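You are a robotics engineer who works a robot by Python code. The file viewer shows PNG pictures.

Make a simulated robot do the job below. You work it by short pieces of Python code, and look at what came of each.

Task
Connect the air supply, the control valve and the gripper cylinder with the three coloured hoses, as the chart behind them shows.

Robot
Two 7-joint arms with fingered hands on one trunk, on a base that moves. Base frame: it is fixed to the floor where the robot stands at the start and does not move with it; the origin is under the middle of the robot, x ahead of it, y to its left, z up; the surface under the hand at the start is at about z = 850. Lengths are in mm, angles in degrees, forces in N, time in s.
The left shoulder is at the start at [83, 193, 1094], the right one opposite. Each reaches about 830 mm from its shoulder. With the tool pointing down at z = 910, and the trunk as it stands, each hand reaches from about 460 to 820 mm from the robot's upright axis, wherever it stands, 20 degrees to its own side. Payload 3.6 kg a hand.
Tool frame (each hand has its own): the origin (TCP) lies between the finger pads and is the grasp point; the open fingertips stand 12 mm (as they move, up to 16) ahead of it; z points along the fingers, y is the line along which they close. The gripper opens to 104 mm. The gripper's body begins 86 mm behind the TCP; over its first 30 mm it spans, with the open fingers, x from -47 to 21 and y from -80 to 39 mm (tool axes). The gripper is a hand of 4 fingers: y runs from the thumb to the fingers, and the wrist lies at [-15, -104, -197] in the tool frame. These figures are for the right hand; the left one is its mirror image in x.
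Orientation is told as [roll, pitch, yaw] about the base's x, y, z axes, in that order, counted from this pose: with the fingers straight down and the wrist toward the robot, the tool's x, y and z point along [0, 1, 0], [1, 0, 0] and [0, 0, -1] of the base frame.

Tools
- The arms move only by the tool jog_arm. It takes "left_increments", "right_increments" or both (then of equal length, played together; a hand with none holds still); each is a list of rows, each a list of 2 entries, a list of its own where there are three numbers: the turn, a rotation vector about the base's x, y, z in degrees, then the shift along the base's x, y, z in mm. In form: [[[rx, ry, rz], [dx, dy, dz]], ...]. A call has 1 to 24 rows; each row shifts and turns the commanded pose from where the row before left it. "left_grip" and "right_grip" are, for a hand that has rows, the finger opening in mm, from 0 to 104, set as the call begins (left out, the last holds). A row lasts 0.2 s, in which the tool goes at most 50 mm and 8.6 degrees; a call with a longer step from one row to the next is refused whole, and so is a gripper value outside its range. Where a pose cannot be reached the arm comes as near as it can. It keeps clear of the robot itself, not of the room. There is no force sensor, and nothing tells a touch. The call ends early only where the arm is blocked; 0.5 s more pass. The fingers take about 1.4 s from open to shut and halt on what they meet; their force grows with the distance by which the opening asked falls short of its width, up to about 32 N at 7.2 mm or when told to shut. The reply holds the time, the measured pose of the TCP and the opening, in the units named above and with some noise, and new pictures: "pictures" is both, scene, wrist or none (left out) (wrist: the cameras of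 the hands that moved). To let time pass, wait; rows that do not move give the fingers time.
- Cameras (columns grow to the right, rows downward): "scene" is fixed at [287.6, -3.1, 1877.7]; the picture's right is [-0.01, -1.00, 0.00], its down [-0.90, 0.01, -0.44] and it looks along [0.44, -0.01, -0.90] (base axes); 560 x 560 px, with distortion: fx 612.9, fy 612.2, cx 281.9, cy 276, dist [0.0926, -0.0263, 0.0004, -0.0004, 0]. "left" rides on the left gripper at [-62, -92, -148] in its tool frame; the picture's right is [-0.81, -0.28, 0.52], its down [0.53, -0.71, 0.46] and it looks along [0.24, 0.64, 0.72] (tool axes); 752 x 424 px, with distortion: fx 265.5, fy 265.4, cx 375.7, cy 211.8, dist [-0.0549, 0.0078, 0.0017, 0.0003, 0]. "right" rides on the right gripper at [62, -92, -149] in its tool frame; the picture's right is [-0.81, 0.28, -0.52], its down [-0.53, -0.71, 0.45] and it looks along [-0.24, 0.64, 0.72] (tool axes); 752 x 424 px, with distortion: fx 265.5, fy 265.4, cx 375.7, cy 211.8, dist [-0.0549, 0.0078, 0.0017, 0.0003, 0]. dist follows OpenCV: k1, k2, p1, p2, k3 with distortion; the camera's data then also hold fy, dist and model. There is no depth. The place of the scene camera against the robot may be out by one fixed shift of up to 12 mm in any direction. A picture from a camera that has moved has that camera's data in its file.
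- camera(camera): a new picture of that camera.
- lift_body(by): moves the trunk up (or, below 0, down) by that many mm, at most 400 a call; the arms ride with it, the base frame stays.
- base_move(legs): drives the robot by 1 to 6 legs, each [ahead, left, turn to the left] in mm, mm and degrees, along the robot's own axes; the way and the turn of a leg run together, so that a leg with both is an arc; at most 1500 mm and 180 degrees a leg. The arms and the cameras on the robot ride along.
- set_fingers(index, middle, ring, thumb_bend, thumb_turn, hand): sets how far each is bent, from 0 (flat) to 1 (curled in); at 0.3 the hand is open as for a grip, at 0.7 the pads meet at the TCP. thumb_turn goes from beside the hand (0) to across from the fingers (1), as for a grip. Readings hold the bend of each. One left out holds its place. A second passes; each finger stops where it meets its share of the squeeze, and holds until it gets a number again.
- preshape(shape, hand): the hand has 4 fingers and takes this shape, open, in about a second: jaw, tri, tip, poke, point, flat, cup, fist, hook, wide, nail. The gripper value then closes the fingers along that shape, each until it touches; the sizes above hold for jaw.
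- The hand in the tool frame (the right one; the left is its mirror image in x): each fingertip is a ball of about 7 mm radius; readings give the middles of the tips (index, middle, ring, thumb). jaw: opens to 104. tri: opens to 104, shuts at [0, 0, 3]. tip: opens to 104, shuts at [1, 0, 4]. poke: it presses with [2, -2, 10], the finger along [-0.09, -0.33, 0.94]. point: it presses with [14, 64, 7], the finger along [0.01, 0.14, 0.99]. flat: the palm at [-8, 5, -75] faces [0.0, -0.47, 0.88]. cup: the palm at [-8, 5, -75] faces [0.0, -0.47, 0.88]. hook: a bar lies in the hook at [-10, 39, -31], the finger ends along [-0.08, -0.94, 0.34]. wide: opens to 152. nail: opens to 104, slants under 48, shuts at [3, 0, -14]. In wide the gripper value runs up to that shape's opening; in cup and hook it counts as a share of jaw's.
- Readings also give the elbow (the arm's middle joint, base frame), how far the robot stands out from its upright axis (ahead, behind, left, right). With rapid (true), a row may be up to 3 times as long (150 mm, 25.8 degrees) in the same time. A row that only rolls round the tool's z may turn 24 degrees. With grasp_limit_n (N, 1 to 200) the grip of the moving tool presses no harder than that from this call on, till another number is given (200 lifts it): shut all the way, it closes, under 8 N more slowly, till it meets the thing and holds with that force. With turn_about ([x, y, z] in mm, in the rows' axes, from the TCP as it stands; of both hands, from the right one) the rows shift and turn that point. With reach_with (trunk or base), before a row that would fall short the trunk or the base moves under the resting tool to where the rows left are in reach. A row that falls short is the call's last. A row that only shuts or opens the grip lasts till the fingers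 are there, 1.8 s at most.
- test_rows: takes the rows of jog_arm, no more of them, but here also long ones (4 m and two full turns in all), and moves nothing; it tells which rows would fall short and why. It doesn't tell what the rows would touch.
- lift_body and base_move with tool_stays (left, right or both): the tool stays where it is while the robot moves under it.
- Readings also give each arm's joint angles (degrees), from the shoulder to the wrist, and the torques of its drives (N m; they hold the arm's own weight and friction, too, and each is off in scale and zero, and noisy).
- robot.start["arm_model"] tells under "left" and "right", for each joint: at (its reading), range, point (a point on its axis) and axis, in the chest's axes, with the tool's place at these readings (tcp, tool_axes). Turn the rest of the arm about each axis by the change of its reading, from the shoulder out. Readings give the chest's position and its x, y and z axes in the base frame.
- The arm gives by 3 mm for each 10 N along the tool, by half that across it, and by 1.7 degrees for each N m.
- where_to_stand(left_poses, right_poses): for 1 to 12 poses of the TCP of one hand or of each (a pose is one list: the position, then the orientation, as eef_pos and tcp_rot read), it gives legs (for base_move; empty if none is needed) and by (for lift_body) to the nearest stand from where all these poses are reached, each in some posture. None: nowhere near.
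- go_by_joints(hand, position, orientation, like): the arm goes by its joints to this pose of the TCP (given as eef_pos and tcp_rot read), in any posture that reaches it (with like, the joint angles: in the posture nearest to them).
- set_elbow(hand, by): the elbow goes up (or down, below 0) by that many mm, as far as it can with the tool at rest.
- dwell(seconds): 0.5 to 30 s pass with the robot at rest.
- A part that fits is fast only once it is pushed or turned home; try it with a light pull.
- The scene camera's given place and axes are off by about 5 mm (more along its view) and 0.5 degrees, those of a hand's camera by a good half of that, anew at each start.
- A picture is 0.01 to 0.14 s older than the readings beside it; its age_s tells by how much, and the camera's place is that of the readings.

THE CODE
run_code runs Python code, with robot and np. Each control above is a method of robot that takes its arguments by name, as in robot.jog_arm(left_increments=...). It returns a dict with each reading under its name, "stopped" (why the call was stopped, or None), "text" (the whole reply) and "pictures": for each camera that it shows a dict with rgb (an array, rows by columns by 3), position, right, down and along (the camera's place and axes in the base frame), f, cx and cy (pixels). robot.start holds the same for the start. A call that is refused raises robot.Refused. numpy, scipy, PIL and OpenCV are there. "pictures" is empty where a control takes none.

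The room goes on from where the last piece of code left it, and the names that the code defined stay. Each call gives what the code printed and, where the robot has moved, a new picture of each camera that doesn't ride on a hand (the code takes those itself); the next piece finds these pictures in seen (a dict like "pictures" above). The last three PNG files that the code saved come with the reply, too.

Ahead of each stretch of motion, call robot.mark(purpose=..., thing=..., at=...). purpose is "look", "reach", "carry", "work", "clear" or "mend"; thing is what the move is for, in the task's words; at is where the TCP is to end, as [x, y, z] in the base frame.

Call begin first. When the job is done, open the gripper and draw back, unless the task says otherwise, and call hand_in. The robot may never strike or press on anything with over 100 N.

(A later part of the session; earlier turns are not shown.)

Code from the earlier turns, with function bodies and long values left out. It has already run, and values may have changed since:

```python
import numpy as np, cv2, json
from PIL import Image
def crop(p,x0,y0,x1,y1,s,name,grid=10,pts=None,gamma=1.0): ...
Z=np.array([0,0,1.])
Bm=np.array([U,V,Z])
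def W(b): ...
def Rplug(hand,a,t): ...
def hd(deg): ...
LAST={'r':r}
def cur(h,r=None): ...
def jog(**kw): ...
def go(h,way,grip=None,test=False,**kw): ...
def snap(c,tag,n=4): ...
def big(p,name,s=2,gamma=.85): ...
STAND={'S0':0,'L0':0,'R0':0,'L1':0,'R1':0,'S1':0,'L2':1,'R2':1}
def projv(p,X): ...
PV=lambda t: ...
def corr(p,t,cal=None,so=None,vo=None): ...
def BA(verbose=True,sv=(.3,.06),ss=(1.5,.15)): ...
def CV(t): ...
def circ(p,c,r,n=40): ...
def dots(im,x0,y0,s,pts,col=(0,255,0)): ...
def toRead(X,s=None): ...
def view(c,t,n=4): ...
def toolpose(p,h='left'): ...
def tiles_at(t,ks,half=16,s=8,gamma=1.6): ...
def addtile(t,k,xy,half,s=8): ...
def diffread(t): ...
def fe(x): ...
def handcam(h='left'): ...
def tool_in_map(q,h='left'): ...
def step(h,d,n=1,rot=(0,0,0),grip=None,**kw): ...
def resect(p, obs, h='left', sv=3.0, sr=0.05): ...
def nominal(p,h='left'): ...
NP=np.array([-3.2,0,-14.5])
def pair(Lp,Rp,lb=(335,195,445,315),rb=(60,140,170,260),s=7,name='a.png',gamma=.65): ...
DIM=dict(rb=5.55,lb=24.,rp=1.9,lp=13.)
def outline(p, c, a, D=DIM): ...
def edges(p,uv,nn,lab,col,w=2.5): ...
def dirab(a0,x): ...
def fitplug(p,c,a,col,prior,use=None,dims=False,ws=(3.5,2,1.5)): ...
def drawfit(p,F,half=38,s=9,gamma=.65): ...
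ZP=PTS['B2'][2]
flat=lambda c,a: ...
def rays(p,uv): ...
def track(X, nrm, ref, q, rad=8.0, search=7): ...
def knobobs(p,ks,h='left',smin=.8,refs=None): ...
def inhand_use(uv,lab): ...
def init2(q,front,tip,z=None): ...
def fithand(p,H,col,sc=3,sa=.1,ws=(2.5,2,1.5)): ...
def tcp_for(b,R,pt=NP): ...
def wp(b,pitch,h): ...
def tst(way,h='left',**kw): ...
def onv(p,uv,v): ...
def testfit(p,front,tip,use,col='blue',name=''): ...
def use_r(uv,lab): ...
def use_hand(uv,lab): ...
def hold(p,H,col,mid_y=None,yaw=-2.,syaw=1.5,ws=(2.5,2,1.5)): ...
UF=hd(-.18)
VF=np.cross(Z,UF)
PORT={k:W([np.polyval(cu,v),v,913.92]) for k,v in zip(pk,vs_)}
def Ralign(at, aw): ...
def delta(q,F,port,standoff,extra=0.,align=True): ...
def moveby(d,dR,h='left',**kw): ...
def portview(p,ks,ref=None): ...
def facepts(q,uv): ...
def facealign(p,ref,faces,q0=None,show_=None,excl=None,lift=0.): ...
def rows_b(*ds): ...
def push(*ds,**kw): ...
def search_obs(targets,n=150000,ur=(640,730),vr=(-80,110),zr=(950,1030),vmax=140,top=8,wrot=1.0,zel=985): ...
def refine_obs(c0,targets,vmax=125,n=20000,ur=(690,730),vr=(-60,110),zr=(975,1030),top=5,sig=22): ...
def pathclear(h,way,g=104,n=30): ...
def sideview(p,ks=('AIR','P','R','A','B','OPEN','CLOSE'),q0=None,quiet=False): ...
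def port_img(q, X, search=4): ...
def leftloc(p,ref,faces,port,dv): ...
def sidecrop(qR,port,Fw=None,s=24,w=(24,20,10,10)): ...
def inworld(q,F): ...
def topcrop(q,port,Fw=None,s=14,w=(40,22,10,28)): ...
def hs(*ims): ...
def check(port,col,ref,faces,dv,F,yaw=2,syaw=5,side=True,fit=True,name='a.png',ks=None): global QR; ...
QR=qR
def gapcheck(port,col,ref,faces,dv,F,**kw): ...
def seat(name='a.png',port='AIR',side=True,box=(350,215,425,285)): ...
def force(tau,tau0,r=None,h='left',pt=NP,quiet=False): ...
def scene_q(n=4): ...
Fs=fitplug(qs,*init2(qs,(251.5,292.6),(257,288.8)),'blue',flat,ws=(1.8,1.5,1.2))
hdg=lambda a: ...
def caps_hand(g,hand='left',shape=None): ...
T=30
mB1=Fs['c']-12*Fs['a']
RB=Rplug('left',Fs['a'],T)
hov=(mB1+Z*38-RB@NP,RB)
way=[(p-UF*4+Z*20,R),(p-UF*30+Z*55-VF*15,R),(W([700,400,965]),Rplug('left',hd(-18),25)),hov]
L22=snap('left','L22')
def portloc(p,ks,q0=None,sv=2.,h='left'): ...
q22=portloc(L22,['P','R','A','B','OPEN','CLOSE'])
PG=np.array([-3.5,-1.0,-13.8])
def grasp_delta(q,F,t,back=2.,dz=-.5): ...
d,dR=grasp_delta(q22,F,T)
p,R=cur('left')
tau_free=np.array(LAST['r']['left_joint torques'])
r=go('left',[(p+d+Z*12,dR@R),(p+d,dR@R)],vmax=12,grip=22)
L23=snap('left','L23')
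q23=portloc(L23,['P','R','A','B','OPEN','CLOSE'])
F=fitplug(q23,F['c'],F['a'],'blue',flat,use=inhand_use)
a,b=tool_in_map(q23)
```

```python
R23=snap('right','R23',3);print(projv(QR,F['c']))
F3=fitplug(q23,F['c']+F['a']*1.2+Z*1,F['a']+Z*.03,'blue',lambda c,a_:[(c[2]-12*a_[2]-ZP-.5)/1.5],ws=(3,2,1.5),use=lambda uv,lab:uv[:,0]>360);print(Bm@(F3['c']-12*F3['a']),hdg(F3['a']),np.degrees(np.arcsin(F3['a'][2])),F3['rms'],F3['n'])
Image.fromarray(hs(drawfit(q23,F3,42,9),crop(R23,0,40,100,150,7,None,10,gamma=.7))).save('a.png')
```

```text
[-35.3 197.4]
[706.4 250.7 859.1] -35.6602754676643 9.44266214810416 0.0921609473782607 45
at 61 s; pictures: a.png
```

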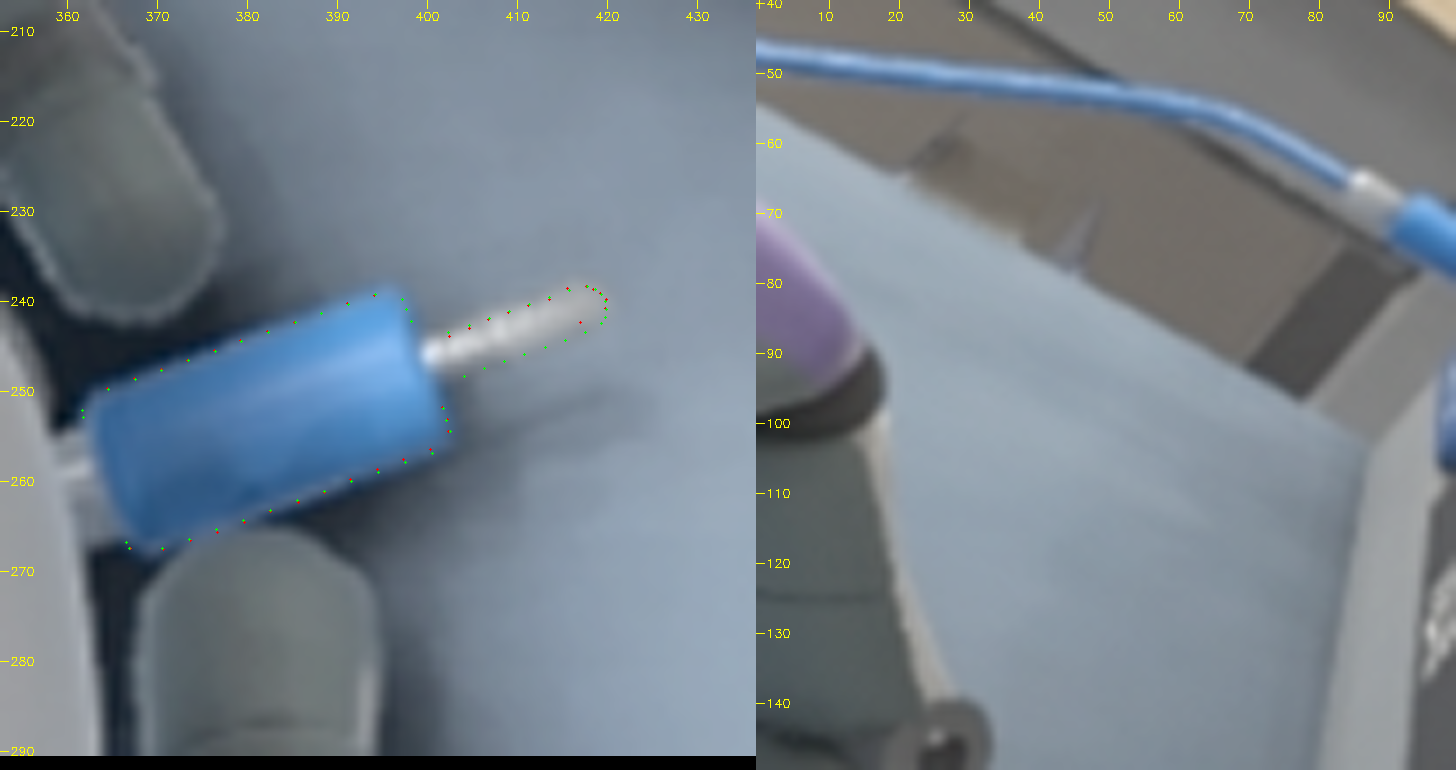

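```python
r=jog(left_increments=[[[0,0,0],[0,0,0]]],left_grip=0,grasp_limit_n=5)
L24=snap('left','L24',2);q24=portloc(L24,['P','R','A','B','OPEN','CLOSE'])
a,b=tool_in_map(q23);Hn=dict(c=b.T@(F3['c']-a),a=b.T@F3['a'])
Fh,im=hold(L24,Hn,'blue',-1.1,yaw=-1,syaw=2,ws=(3.5,2,1.5));c_,a_=inworld(q24,Fh);print(Bm@(c_-12*a_),np.degrees(np.arcsin(a_[2])))
Image.fromarray(im).save('a.png')
```

```text
t 61.2 stopped None base [199.5, -143.4, -14.9] chest [261.4, -163.7, 1103.8]
left pos [750.1, 57.9, 844.1] bench [708.6 252.8 844.1] rot [-29.8, 0.1, 39.7] gap 11.6 bend [0.74, 0.93, 0.95, 0.5, 1.0]
  tips [[-4.2, 11.0, -12.8], [8.5, -4.2, -47.2], [24.6, -7.4, -55.1], [-2.7, -13.7, -15.2]] 
  q [91.2, 88.8, -77.0, 133.9, 28.7, -65.1, 128.0] tau [5.92, 5.68, 5.89, 1.0, -0.4, 0.09, -0.04] elbow [ 344.4  415.3 1078.8]
rings 6 err [0.03, -0.05, -0.01, 0.03, 0.03, -0.06, 0.02, -0.01, -0.06, 0.04, 0.01, 0.02] vo [ 0.5 -0.9 -0.7] sd [0.16, 0.16, 0.16]
in hand: mid [ -6.9  -0.8 -13.3] tip [-30.9  -0.7  -4.2] tilt 20.7 yaw 0.2 rms 0.11 n 34 tip px [419.1 238.6]
[706.8 251.3 858.7] 9.093625787806925
at 61 s; pictures: scene, a.png
```

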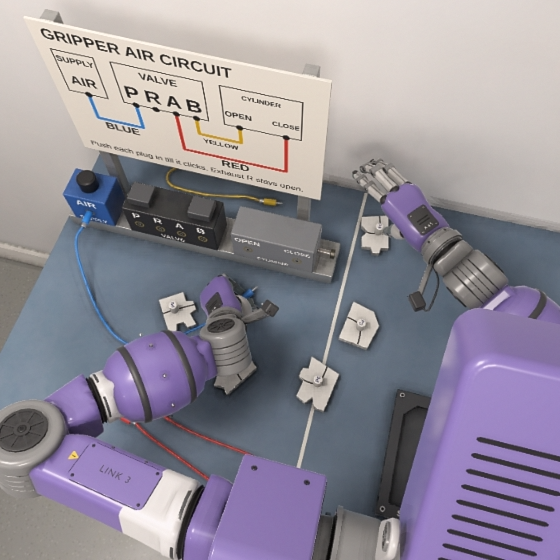

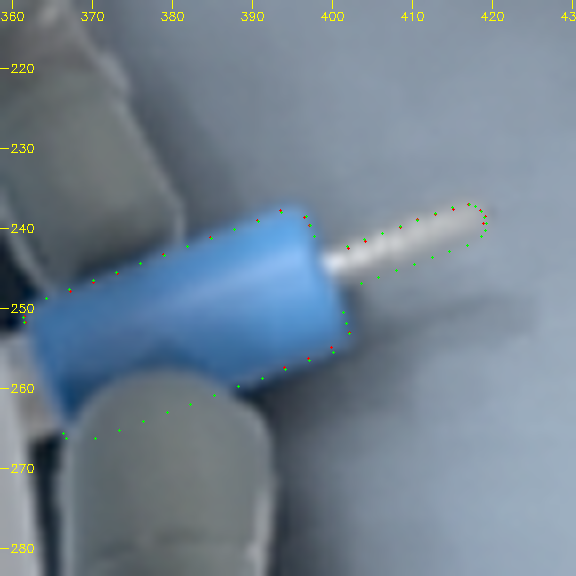

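```python
Rp_=Ralign(Fh['a'],UF);off=np.array([.3,.8,.8]);tgtP=PORT['P']-UF*11-Rp_@Fh['tip']+W(off)
robot.mark(purpose='carry',thing='blue hose plug to port P',at=[float(x) for x in tgtP])
r=jog(left_increments=[[[0,0,0],[0,0,z]] for z in(0,4,8,10)],left_grip=0,grasp_limit_n=8)
p,R=cur('left');Rm=Rplug('left',hd(-18),24)
way=[(W([705,275,935]),R),(W([700,360,975]),Rm),(W([705,450,950]),Rp_),(tgtP-UF*10+Z*4,Rp_),(tgtP,Rp_)]
print(tst(way,vmax=30),pathclear('left',way,12))
r=go('left',way,vmax=30,grip=0,grasp_limit_n=25)
L25=snap('left','L25');F,im=hold(L25,Fh,'blue',-1.1,yaw=0,syaw=4,ws=(4,2.5,1.5));big(L25,'b.png')
q25,F=check('P','blue',q22,['valve'],W([.5,-.5,-.3]),F,yaw=0,syaw=4,ks=['P','R','A','B','OPEN','CLOSE'])
```

```text
t 62.5 stopped None base [199.5, -143.4, -14.9] chest [261.6, -163.6, 1103.8]
left pos [749.5, 58.3, 865.5] bench [707.9 253.  865.5] rot [-29.8, 0.1, 39.7] gap 5.6 bend [0.75, 0.98, 1.0, 0.5, 1.0]
  tips [[-2.9, 9.4, -12.4], [9.5, -3.1, -54.6], [24.4, -5.5, -62.0], [-2.5, -13.1, -14.7]] 
  q [93.0, 89.9, -74.4, 135.2, 33.2, -66.9, 125.3] tau [6.82, 5.56, 7.12, 0.87, -0.84, 0.34, 0.05] elbow [ 339.2  416.1 1085.4]
(12, 'every row is in reach') {'wall': 234, 'wrail': 245, 'post': 146, 'chart': 86, 'cyl': 41, 'valve': 30, 'air': 37, 'rail': 44, 'rod': 129, 'piece': 211, 'knob': 264, 'table': 34}
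t 65.6 stopped None base [199.5, -143.3, -14.9] chest [261.5, -163.6, 1103.8]
left pos [831.0, 264.2, 898.7] bench [732.5 473.1 898.7] rot [-21.0, -0.1, 74.3] gap 4.4 bend [0.75, 1.0, 1.0, 0.5, 1.0]
  tips [[-3.6, 8.6, -13.3], [8.6, -1.7, -59.2], [24.6, -3.6, -66.1], [-3.2, -11.6, -14.6]] 
  q [93.4, 85.6, -61.1, 100.8, 46.3, -82.3, 114.3] tau [9.21, 8.38, 7.81, 0.54, -0.81, 0.28, 0.1] elbow [ 359.7  412.9 1079.5]
in hand: mid [ -6.4  -1.2 -11.3] tip [-30.3  -1.2  -2. ] tilt 21.3 yaw -0.1 rms 0.12 n 39 tip px [420.  241.2]
face match: shift [-0.08, 0.36, -0.51] rms 9.2 n 10821 sd [0.1, 0.09, 0.28]
ring [434.  232.7] 0.85 expected [433.8 231.9]
in hand: mid [ -6.4  -1.2 -11.2] tip [-30.4  -1.4  -2.3] tilt 20.3 yaw -0.5 rms 0.13 n 37 tip px [420.  241.1]
tip to hole (u,v,z) [10.03, 0.87, 3.25] pin heading -0.7 pitch 0.7
at 66 s; pictures: scene, b.png, a.png
```

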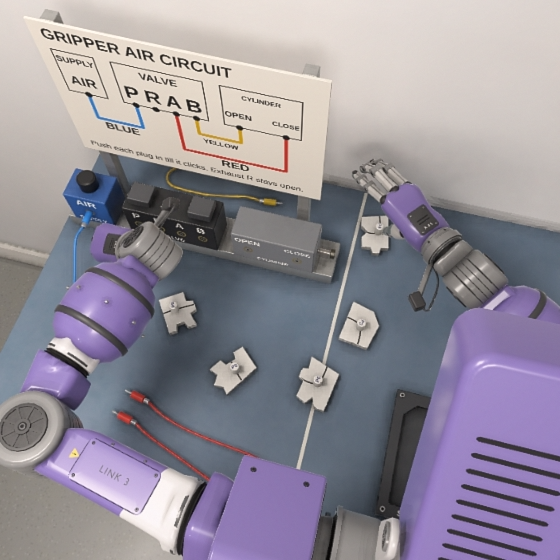

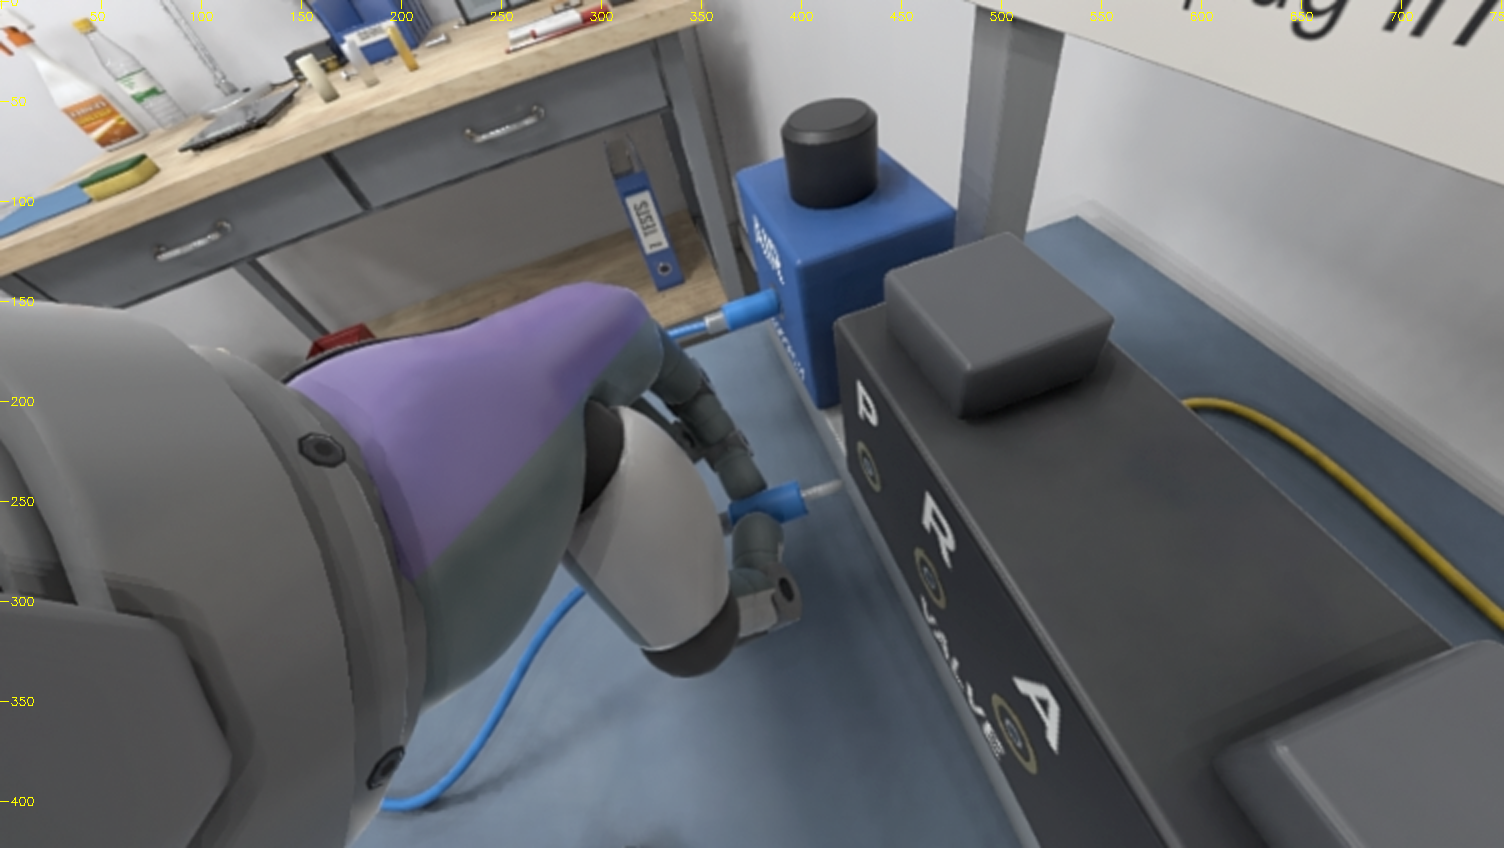

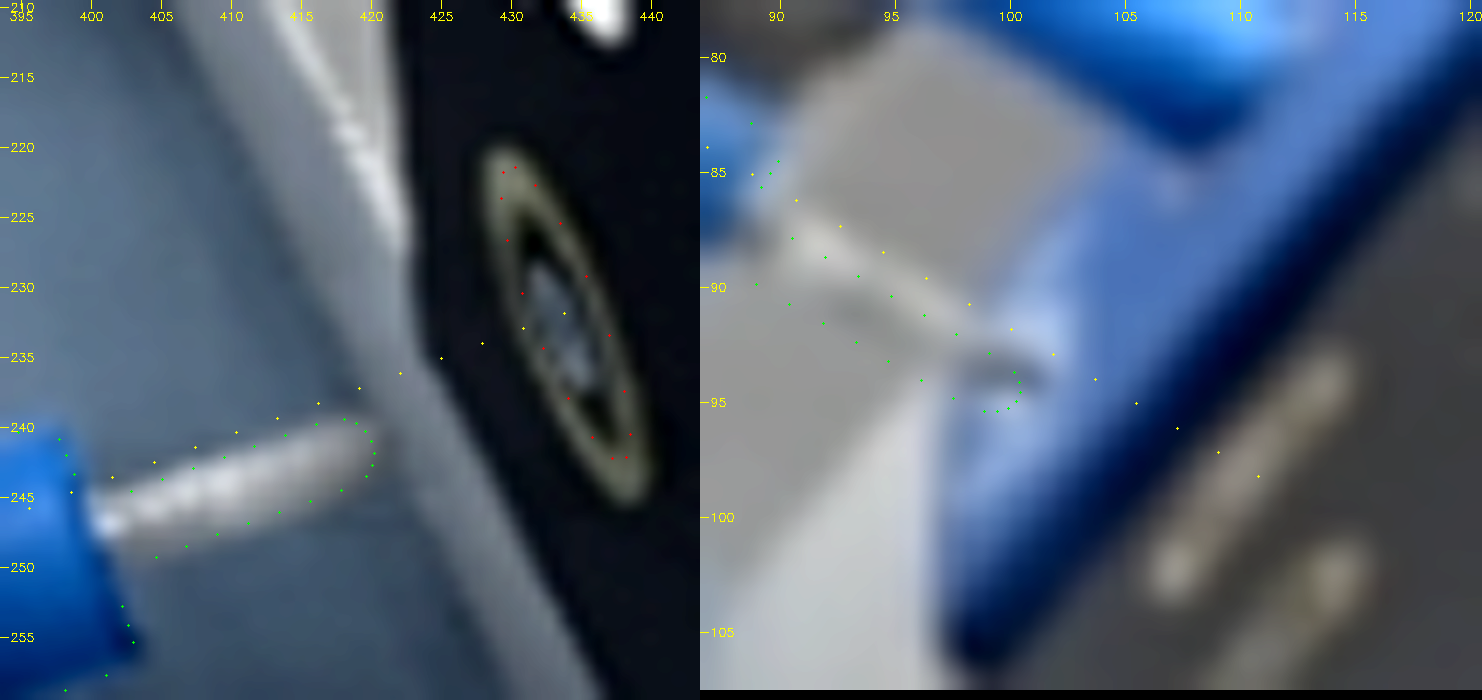

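```python
def siderect(qR,port,Fw=None,dv=0,s=22,u0=-36,u1=6,zh=12):
    uv,sc=port_img(qR,PORT[port],3);sh=uv-projv(qR,PORT[port]) if sc>.6 else np.zeros(2)
    uu,zz=np.meshgrid(np.arange(u0,u1,1/s),np.arange(zh,-zh,-1/s));X=PORT[port]+VF*dv+uu[...,None]*UF+zz[...,None]*Z;m=(projv(qR,X)+sh).astype(np.float32)
    im=cv2.remap(qR['rgb'],m[...,0],m[...,1],cv2.INTER_CUBIC).astype(float);im=255*(im/255)**.7;im=np.clip((im-np.percentile(im,1))*240/(np.percentile(im,99.7)-np.percentile(im,1)),0,255).astype(np.uint8)
    px=lambda u,z:(int((u-u0)*s),int((zh-z)*s))
    for u in range(u0,1,2):
        cv2.circle(im,px(u,0),1,(255,255,0),-1)
    for z in range(-zh+1,zh):cv2.line(im,px(u0,z),px(u0+(.8 if z%5==0 else .4),z),(255,255,0),1)
    if Fw is not None:
        c,a=Fw;e=np.cross(a,VF)
        for ss,r_ in [(x,DIM['rb']) for x in np.arange(-10,.1,2)]+[(x,DIM['rp']) for x in np.arange(2,13,2)]+[(DIM['lp'],0)]:
            for sg in(1,-1):
                Pw=c+a*ss+sg*r_*e-PORT[port];cv2.circle(im,px(Pw@UF,Pw[2]),1,(0,255,0),-1)
    print('side ring shift',sh,'%.2f'%sc);return im
def check2(port,col,ks,F,yaw=0,syaw=4,fit=True,rks=('P','R','A','B','OPEN','CLOSE'),side=True,mid_y=-1.2):
    global QR
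    Lp=snap('left','Lx');q=portloc(Lp,ks)
    if fit:F,_=hold(Lp,F,col,mid_y,yaw=yaw,syaw=syaw)
    delta(q,F,port,0);Fw=inworld(q,F);ims=[topcrop(q,port,Fw,s=12)]
    if side:Rp=snap('right','Rx',6);QR=sideview(Rp,ks=rks,q0=dict(nominal(Rp,'right'),position=nominal(Rp,'right')['position']+QR['vo'][:3]),quiet=True);ims.append(siderect(QR,port,Fw,dv=(Fw[0]-PORT[port])@VF))
    Image.fromarray(hs(*ims)).save('a.png');return q,F
q25,F=check2('P','blue',['P','R','A'],F)
```

```text
rings 3 err [-0.02, 0.04, 0.04, -0.05, -0.02, 0.02] vo [ 0.4 -0.  -0.3] sd [0.16, 0.15, 0.29]
in hand: mid [ -6.5  -1.2 -11.1] tip [-30.4  -1.3  -2.1] tilt 20.8 yaw -0.3 rms 0.15 n 37 tip px [420.1 241.1]
tip to hole (u,v,z) [9.93, 0.51, 2.99] pin heading -0.5 pitch 0.3
side ring shift [0.  0.2] 0.81
at 66 s; pictures: a.png
```

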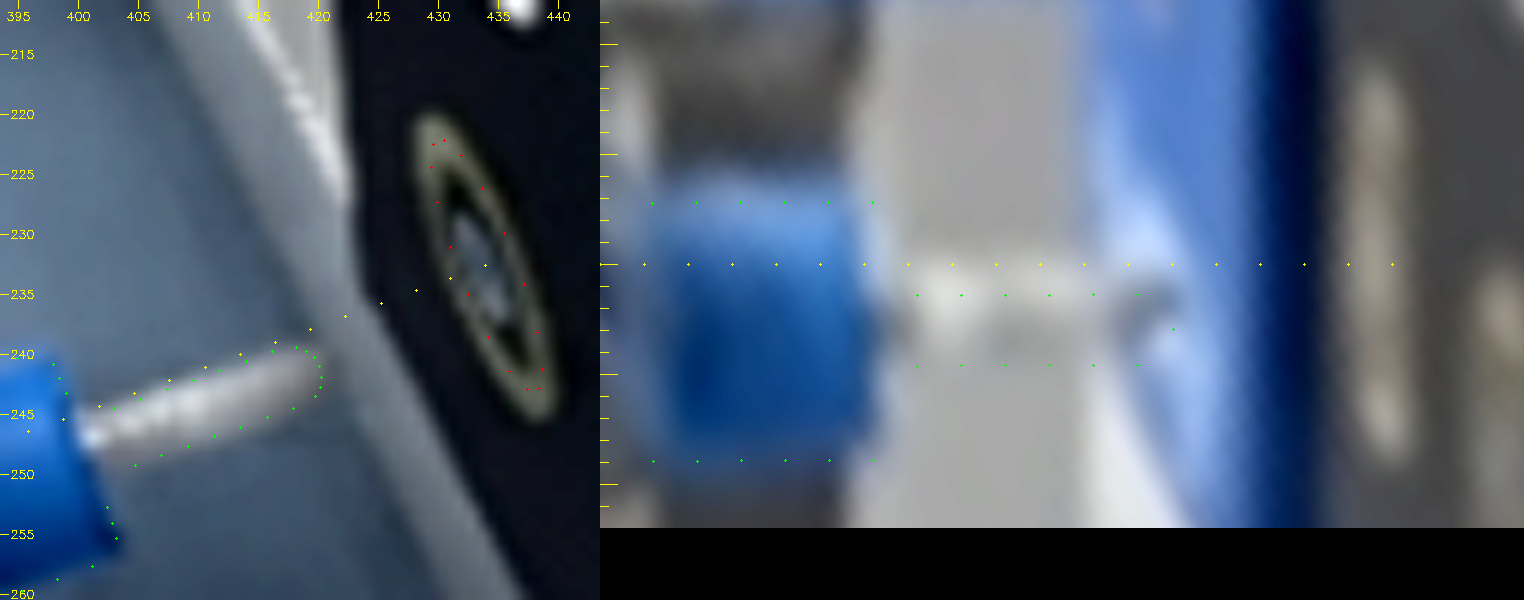

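```python
robot.mark(purpose='work',thing='blue hose plug into port P',at=[float(x) for x in cur('left')[0]+UF*24])
r=push((2.5,.6,1.2),(3,.45,.9),(2.2,0,0));tau0=np.array(r['left_joint torques'])
q26,F=check2('P','blue',['P','R','A'],F,mid_y=-1.7)
```

```text
t 66.6 stopped None base [199.5, -143.4, -14.9] chest [261.5, -163.6, 1103.8]
left pos [840.0, 261.2, 899.9] bench [742.  472.6 899.9] rot [-21.0, -0.1, 74.3] gap 4.4 bend [0.75, 1.0, 1.0, 0.5, 1.0]
  tips [[-3.6, 8.6, -13.3], [8.6, -1.7, -59.2], [24.6, -3.6, -66.1], [-3.2, -11.6, -14.6]] 
  q [94.0, 83.9, -60.6, 99.0, 45.9, -82.9, 113.2] tau [8.63, 7.91, 8.33, 0.9, -0.83, 0.32, 0.1] elbow [ 368.2  412.4 1073.5]
  asked [7.7, 1.05, 2.1] went [9.47, -0.53, 1.2]
rings 3 err [-0.18, -0.07, 0.12, 0.15, 0.02, -0.08] vo [-0.1 -0.6  0.7] sd [0.16, 0.15, 0.29]
in hand: mid [ -6.7  -1.7 -11.9] tip [-31.3  -2.9  -4.5] tilt 16.7 yaw -2.6 rms 0.15 n 38 tip px [420.7 240.9]
tip to hole (u,v,z) [1.97, 1.32, -1.49] pin heading -2.8 pitch 4.3
side ring shift [0.2 0.1] 0.80
at 67 s; pictures: scene, a.png
```

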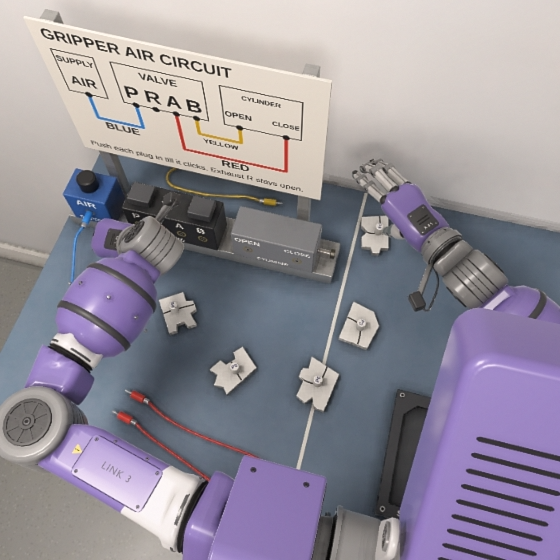

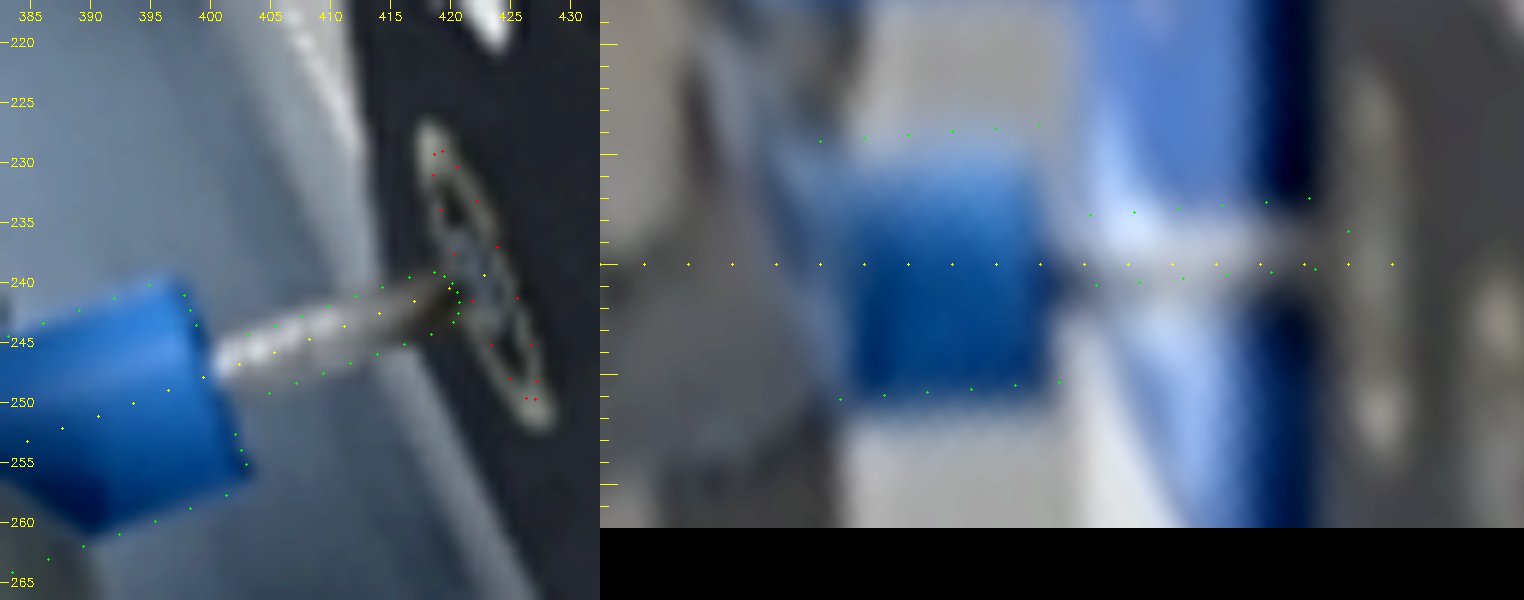

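```python
r=push((1.5,.1,-.2),(2,0,0),(2.5,0,0),(2.5,0,0));f=force(r['left_joint torques'],tau0)
def topnow(name='a.png',box=(355,215,435,280),s=11,prev=None):
    Lp=snap('left','Lx',3);ims=([crop(prev,*box,s//2*2-2,None,5,gamma=.6)] if prev else [])+[crop(Lp,*box,s//2*2-2 if prev else s,None,5,gamma=.6)];Image.fromarray(hs(*ims)).save(name);return Lp
La=topnow()
if f[0]<6:
    r=push((2.5,-.3,0),(2.5,-.6,0),(2.5,-.6,0),(2,-.5,0));f=force(r['left_joint torques'],tau0);Lb=topnow(prev=La)
```

```text
t 67.8 stopped None base [199.5, -143.3, -14.9] chest [260.3, -163.5, 1104.1]
left pos [844.4, 261.9, 900.3] bench [746.  474.4 900.3] rot [-21.0, -0.2, 74.4] gap 4.4 bend [0.75, 1.0, 1.0, 0.5, 1.0]
  tips [[-4.8, 8.2, -12.6], [8.6, -1.7, -59.2], [24.6, -3.6, -66.1], [-3.2, -11.6, -14.6]] 
  q [98.4, 82.8, -65.4, 97.3, 45.7, -82.5, 113.2] tau [10.2, 4.7, 9.06, 1.29, -0.87, 1.32, 0.23] elbow [ 377.7  410.3 1081.5]
  asked [8.5, 0.1, -0.2] went [4.06, 1.83, 0.4]
hand pushes with (u,v,z) N [ 5.4 -0.8 -0.1] +- [0.7 0.7 0.8] res [ 1.2 -1.8 -0.2 -0.9  0.1 -0.8  0.6]
t 69.1 stopped None base [199.4, -143.3, -14.9] chest [259.9, -163.3, 1104.9]
left pos [851.4, 258.0, 902.1] bench [753.8 472.5 902.1] rot [-21.0, -0.2, 74.7] gap 4.4 bend [0.75, 1.0, 1.0, 0.5, 1.0]
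  tips [[-3.8, 8.4, -12.8], [9.4, -1.4, -57.8], [24.6, -3.6, -66.1], [-0.6, -12.7, -16.2]] 
  q [98.7, 81.1, -65.0, 95.7, 45.2, -83.2, 112.6] tau [12.06, 2.2, 10.31, 1.7, -1.51, 2.99, 0.51] elbow [ 384.   407.  1074.9]
  asked [9.5, -2.0, 0.0] went [7.78, -1.93, 1.8]
hand pushes with (u,v,z) N [15.   0.8  0. ] +- [0.7 0.7 0.8] res [ 1.4 -1.9 -0.9 -0.1 -0.1 -1.   1.7]
at 69 s; pictures: scene, a.png
```

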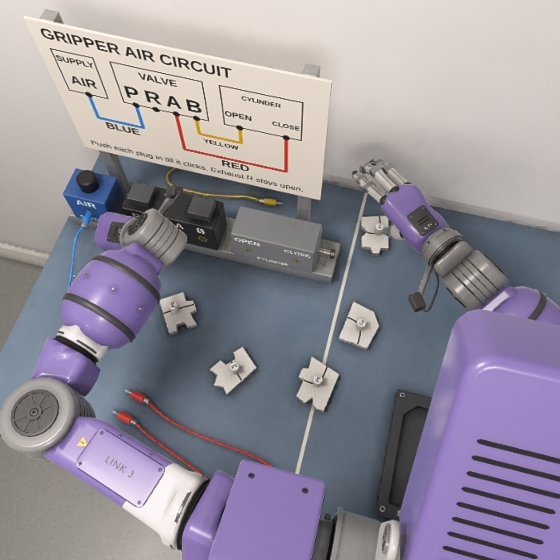

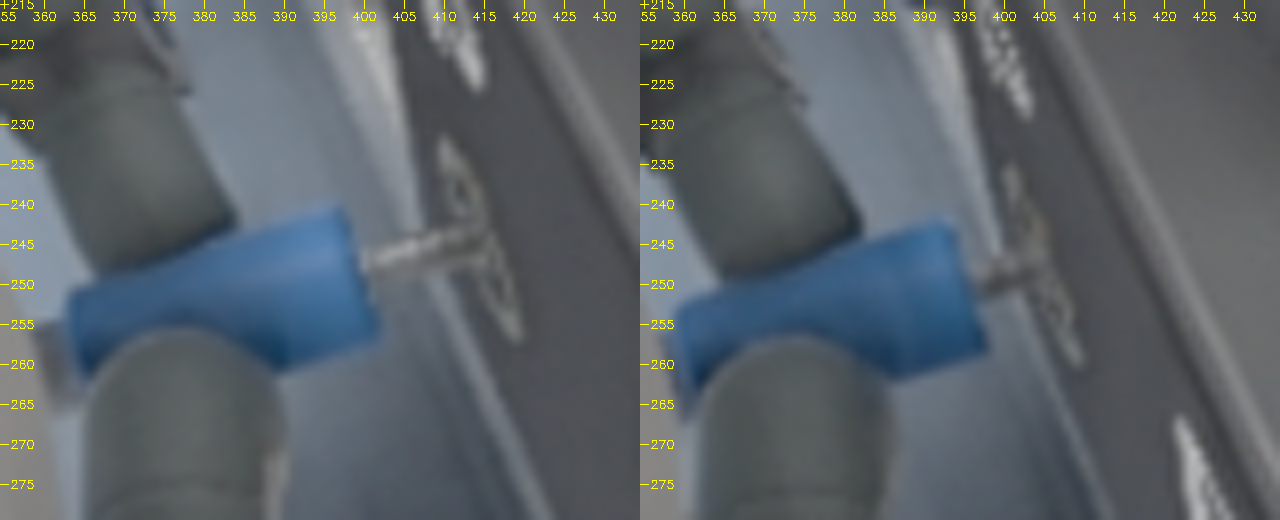

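```python
r=push((2,-.6,0),(2,-.6,0));f=force(r['left_joint torques'],tau0);Lc=topnow(prev=Lb)
```

```text
t 69.8 stopped None base [199.5, -143.3, -14.9] chest [259.6, -163.1, 1105.0]
left pos [853.7, 258.4, 901.8] bench [755.9 473.5 901.8] rot [-21.0, -0.2, 74.8] gap 4.5 bend [0.75, 1.0, 1.0, 0.5, 1.0]
  tips [[-3.8, 8.4, -12.8], [9.4, -1.4, -57.8], [24.6, -3.6, -66.1], [-0.3, -9.9, -16.7]] 
  q [98.7, 80.5, -64.9, 95.2, 45.0, -83.5, 112.6] tau [13.05, -0.72, 10.32, 1.96, -1.26, 3.66, 0.46] elbow [ 389.7  406.4 1074. ]
  asked [4.0, -1.2, 0.0] went [2.11, 0.99, -0.3]
hand pushes with (u,v,z) N [18.3 -0.7 -1.1] +- [0.7 0.7 0.8] res [ 3.  -3.6 -1.  -1.6 -0.2 -1.4  0.2]
at 70 s; pictures: scene, a.png
```

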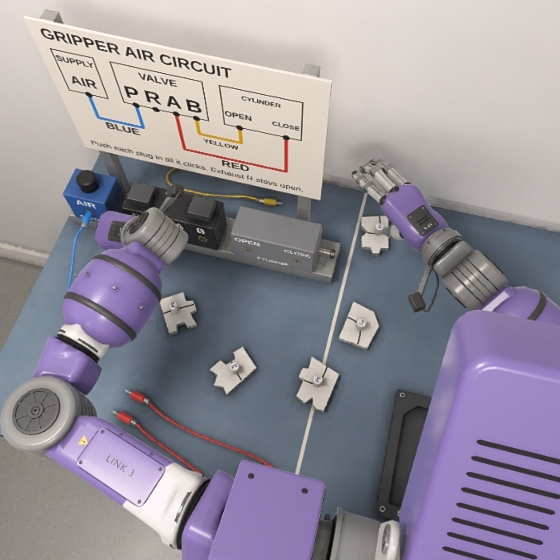

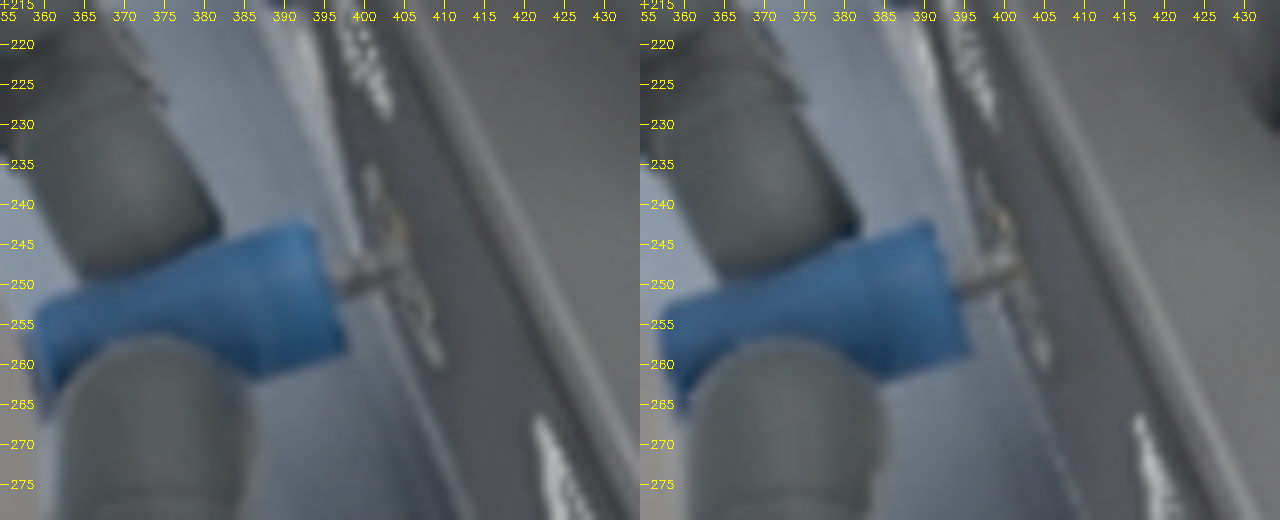

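```python
def cocked(port,ks,F,col,rks=('R','A','B','OPEN','CLOSE'),side=True):
    global QR
    Lp=snap('left','Lx');q=portloc(Lp,ks)
    def pr(c,a):
        e=c+a*((PORT[port]-c)@UF)/(a@UF)-PORT[port];return [e@VF/.3,e[2]/.3,a[2]/.06,a@VF/.3]
    c0,a0=inworld(q,F);gap=(PORT[port]-c0)@UF
    def use(uv,lab):
        low=uv[:,1]>np.interp(uv[:,0],[350,430],[uv[lab=='r',1].mean(),uv[lab=='t',1].mean()-2]);xf=uv[lab=='f',0].max()
        return ((lab=='f')|((lab[:]=='b+')|(lab=='b-'))&(~low|(uv[:,0]>xf-6)))&(uv[:,0]>360)
    best=None
    for g0 in np.arange(0,14.1,2):
        G=fitplug(q,PORT[port]-UF*g0,UF,col,pr,use=use,ws=(2.5,2,1.5));sc=G['n']-20*G['rms']
        if best is None or sc>best[0]:best=(sc,G)
    G=best[1];print('gap %.1f heading %.1f pitch %.1f'%((PORT[port]-G['c'])@UF,np.degrees(np.arctan2(G['a']@VF,G['a']@UF)),np.degrees(np.arcsin(G['a'][2]))),'n',G['n'],'rms %.2f'%G['rms'])
    ims=[topcrop(q,port,(G['c'],G['a']),s=11,w=(48,20,8,30))]
    if side:Rp=snap('right','Rx',6);QR=sideview(Rp,ks=rks,q0=dict(nominal(Rp,'right'),position=nominal(Rp,'right')['position']+QR['vo'][:3]),quiet=True);ims.append(siderect(QR,port,None,u0=-50,s=16,zh=16))
    Image.fromarray(hs(*ims)).save('a.png');return q,G
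q27,G=cocked('P',['R','A'],F,'blue')
```

```text
Traceback (most recent call last):
  File "code75", line 9, in portloc
    q=resect(p,o,h,sv=sv)
  File "code32", line 7, in resect
    s=least_squares(f,np.zeros(6));q=corr(p,t+'x',vo=s.x);STAND.pop(t+'x')
  File "code32", line 6, in <lambda>
    f=lambda x:np.r_[((projv(corr(p,t+'x',vo=x),X)-uv)/.2).ravel(),x[:3]/sv,x[3:]/sr]
                       ~~~~~^^^^^^^^^^^^^^^^^^^^^^
  File "code16", line 6, in projv
    Xc=(np.asarray(X,float)-p['position'])@Rc(p);n=Xc[...,:2]/np.maximum(Xc[...,2:],1e-3);x,y=n[...,0],n[...,1];r2=np.minimum(x*x+y*y,9);k=p['dist'];f=1+k[0]*r2+k[1]*r2**2
        ~~~~~~~~~~~~~~~~~~~^~~~~~~~~~~~~~
ValueError: operands could not be broadcast together with shapes (0,) (3,)
at 70 s; pictures: none, as the robot has not moved
```

```python
STAND.pop('Lx',None)
def portloc(p,ks,q0=None,sv=2.,h='left',smin=.4):
    q=q0 or nominal(p,h);sc=[]
    for it,se in enumerate((6,3)):
        o=[];sc=[]
        for k in ks:
            uv,s=port_img(q,PORT[k],se);sc.append(round(s,2))
            if s>smin:o.append((PORT[k],uv))
        if not o:print('no rings',sc);return q
        q=resect(p,o,h,sv=sv)
    print('rings',sc,'err',np.round(q['err'].ravel(),2).tolist(),'vo',q['vo'][:3],'sd',np.round(q['sd'],2).tolist());return q
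q27,G=cocked('P',['P','R','A'],F,'blue')
```

```text
rings [0.57, 0.52, 0.2] err [-0.11, -0.26, 0.08, 0.22] vo [-2.8 -3.8  7.6] sd [0.22, 0.31, 0.71]
numpy/_core/fromnumeric.py:3860: RuntimeWarning: Mean of empty slice.
  return _methods._mean(a, axis=axis, dtype=dtype,
numpy/_core/_methods.py:144: RuntimeWarning: invalid value encountered in scalar divide
  ret = ret.dtype.type(ret / rcount)
gap 0.0 heading 0.0 pitch 0.0 n 0 rms nan
side ring shift [0.6 0.1] 0.76
at 70 s; pictures: a.png
```

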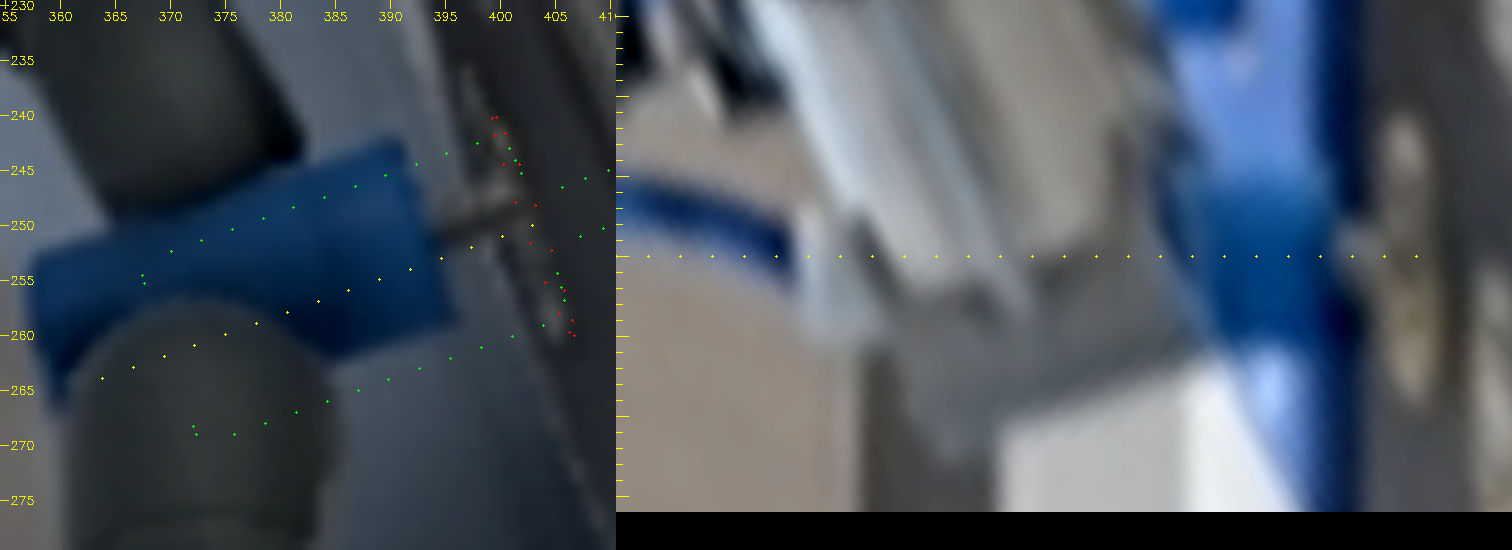

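```python
r=push((0,-.3,.7),(.5,-.4,.7),(.8,-.2,0),left_grip=0,grasp_limit_n=40);f=force(r['left_joint torques'],tau0);Ld=topnow(prev=Lc)
```

```text
t 70.7 stopped None base [199.5, -143.3, -14.9] chest [259.9, -162.9, 1104.9]
left pos [854.9, 257.0, 903.5] bench [757.4 472.4 903.5] rot [-20.9, -0.2, 75.0] gap 3.1 bend [0.75, 1.0, 1.0, 0.5, 1.0]
  tips [[-3.8, 8.4, -12.8], [9.4, -1.4, -57.8], [24.6, -3.6, -66.1], [2.3, -10.6, -15.6]] 
  q [98.9, 80.2, -64.8, 95.0, 44.9, -83.9, 112.5] tau [13.39, -1.12, 11.4, 2.74, -1.23, 3.9, 0.43] elbow [ 387.8  408.4 1072.5]
  asked [1.3, -0.9, 1.4] went [1.53, -1.04, 1.7]
hand pushes with (u,v,z) N [18.1 -2.6  1.2] +- [0.7 0.7 0.8] res [ 1.9 -3.4 -0.2 -1.5 -0.4 -1.1 -0.7]
at 71 s; pictures: scene, a.png
```

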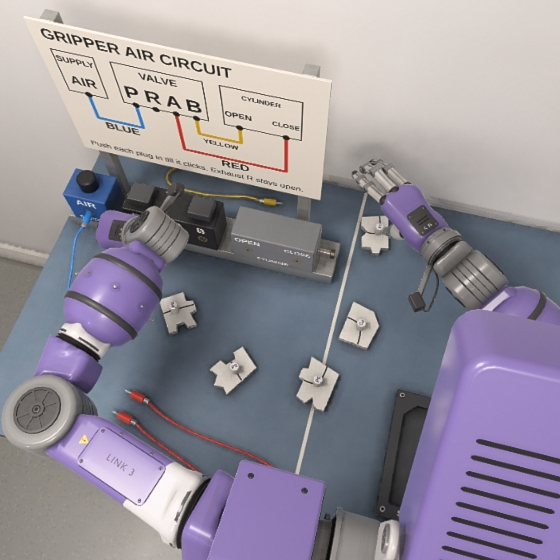

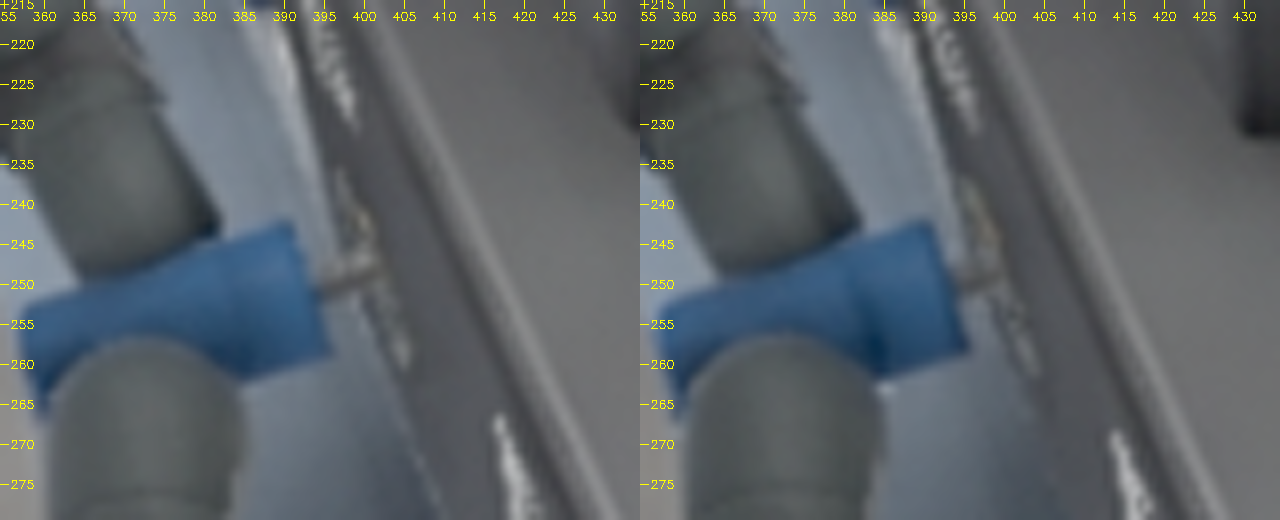

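```python
r=push((1.5,.1,0),(1.5,0,0));f=force(r['left_joint torques'],tau0);Le=topnow(prev=Ld)
```

```text
t 71.3 stopped None base [199.5, -143.4, -14.9] chest [260.1, -163.0, 1104.9]
left pos [859.7, 256.7, 903.2] bench [762.2 473.4 903.2] rot [-20.9, -0.2, 75.0] gap 3.0 bend [0.75, 1.0, 1.0, 0.5, 1.0]
  tips [[-3.8, 8.4, -12.8], [9.4, -1.4, -57.8], [24.6, -3.6, -66.1], [0.2, -11.0, -15.4]] 
  q [99.1, 79.5, -64.7, 94.3, 44.8, -84.0, 112.3] tau [13.73, -0.67, 10.76, 2.53, -1.07, 3.4, 0.36] elbow [ 393.3  407.9 1071.5]
  asked [3.0, 0.1, 0.0] went [4.71, 0.97, -0.3]
hand pushes with (u,v,z) N [15.3 -3.   1.3] +- [0.7 0.7 0.8] res [ 3.3 -3.9 -0.9 -2.  -0.4 -1.3 -0.8]
at 71 s; pictures: scene, a.png
```

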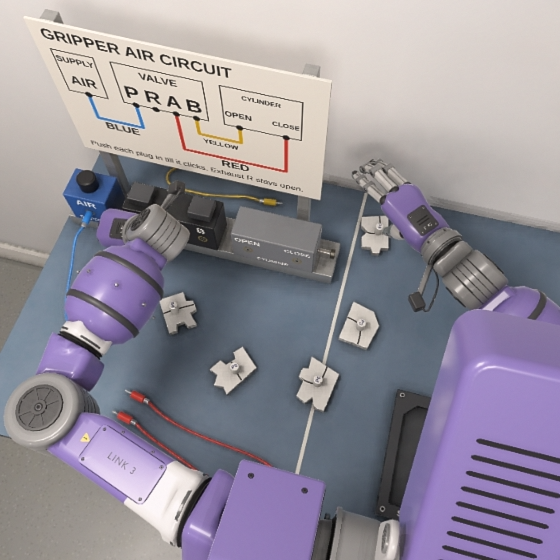

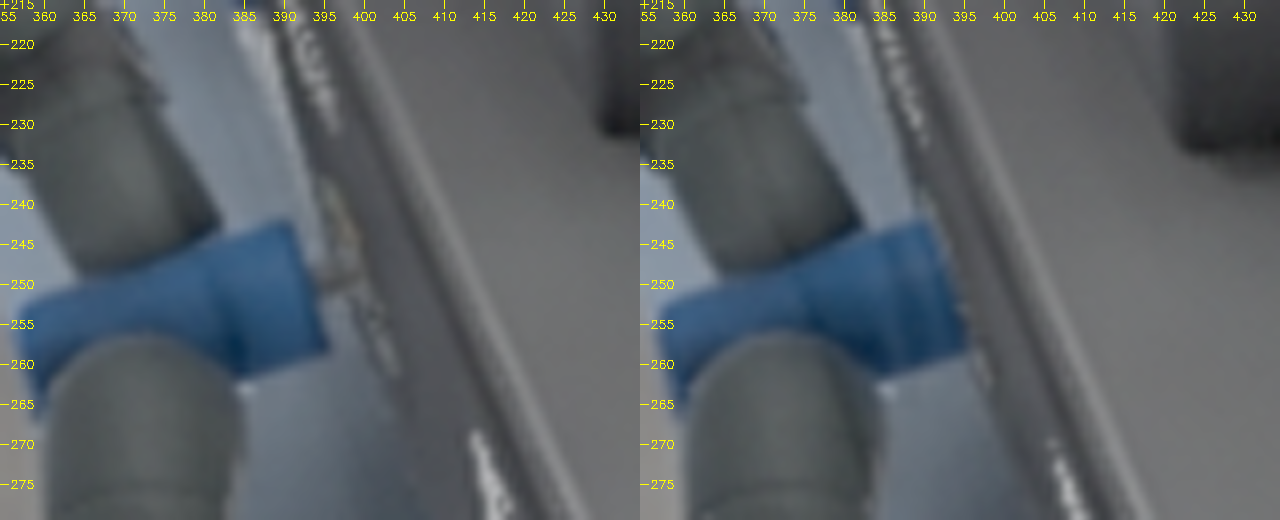

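```python
r=push((1.5,0,0),(0,0,0),(-4,1.4,-.3),(-5,1.6,-.4),(-4,1,-.3),(-3,.3,0));f=force(r['left_joint torques'],tau0);Lf=topnow(prev=Le)
```

```text
t 72.9 stopped None base [199.7, -143.4, -15.0] chest [263.3, -164.5, 1103.9]
left pos [855.0, 257.3, 901.3] bench [757.5 472.7 901.3] rot [-21.1, -0.2, 74.2] gap 2.5 bend [0.75, 1.0, 1.0, 0.5, 1.0]
  tips [[-3.8, 8.4, -12.8], [9.4, -1.4, -57.8], [24.6, -3.6, -66.1], [-1.9, -10.7, -15.3]] 
  q [98.2, 81.2, -64.3, 95.8, 45.3, -82.9, 112.3] tau [7.94, 9.92, 6.35, -0.37, -0.43, -1.67, -0.17] elbow [ 385.5  403.9 1076.8]
  asked [-14.5, 4.3, -1.0] went [-4.69, -0.65, -1.9]
hand pushes with (u,v,z) N [-10.    0.1  -0.6] +- [0.7 0.7 0.8] res [ 2.4 -2.3 -0.7 -1.4 -0.2 -0.7 -1. ]
at 73 s; pictures: scene, a.png
```

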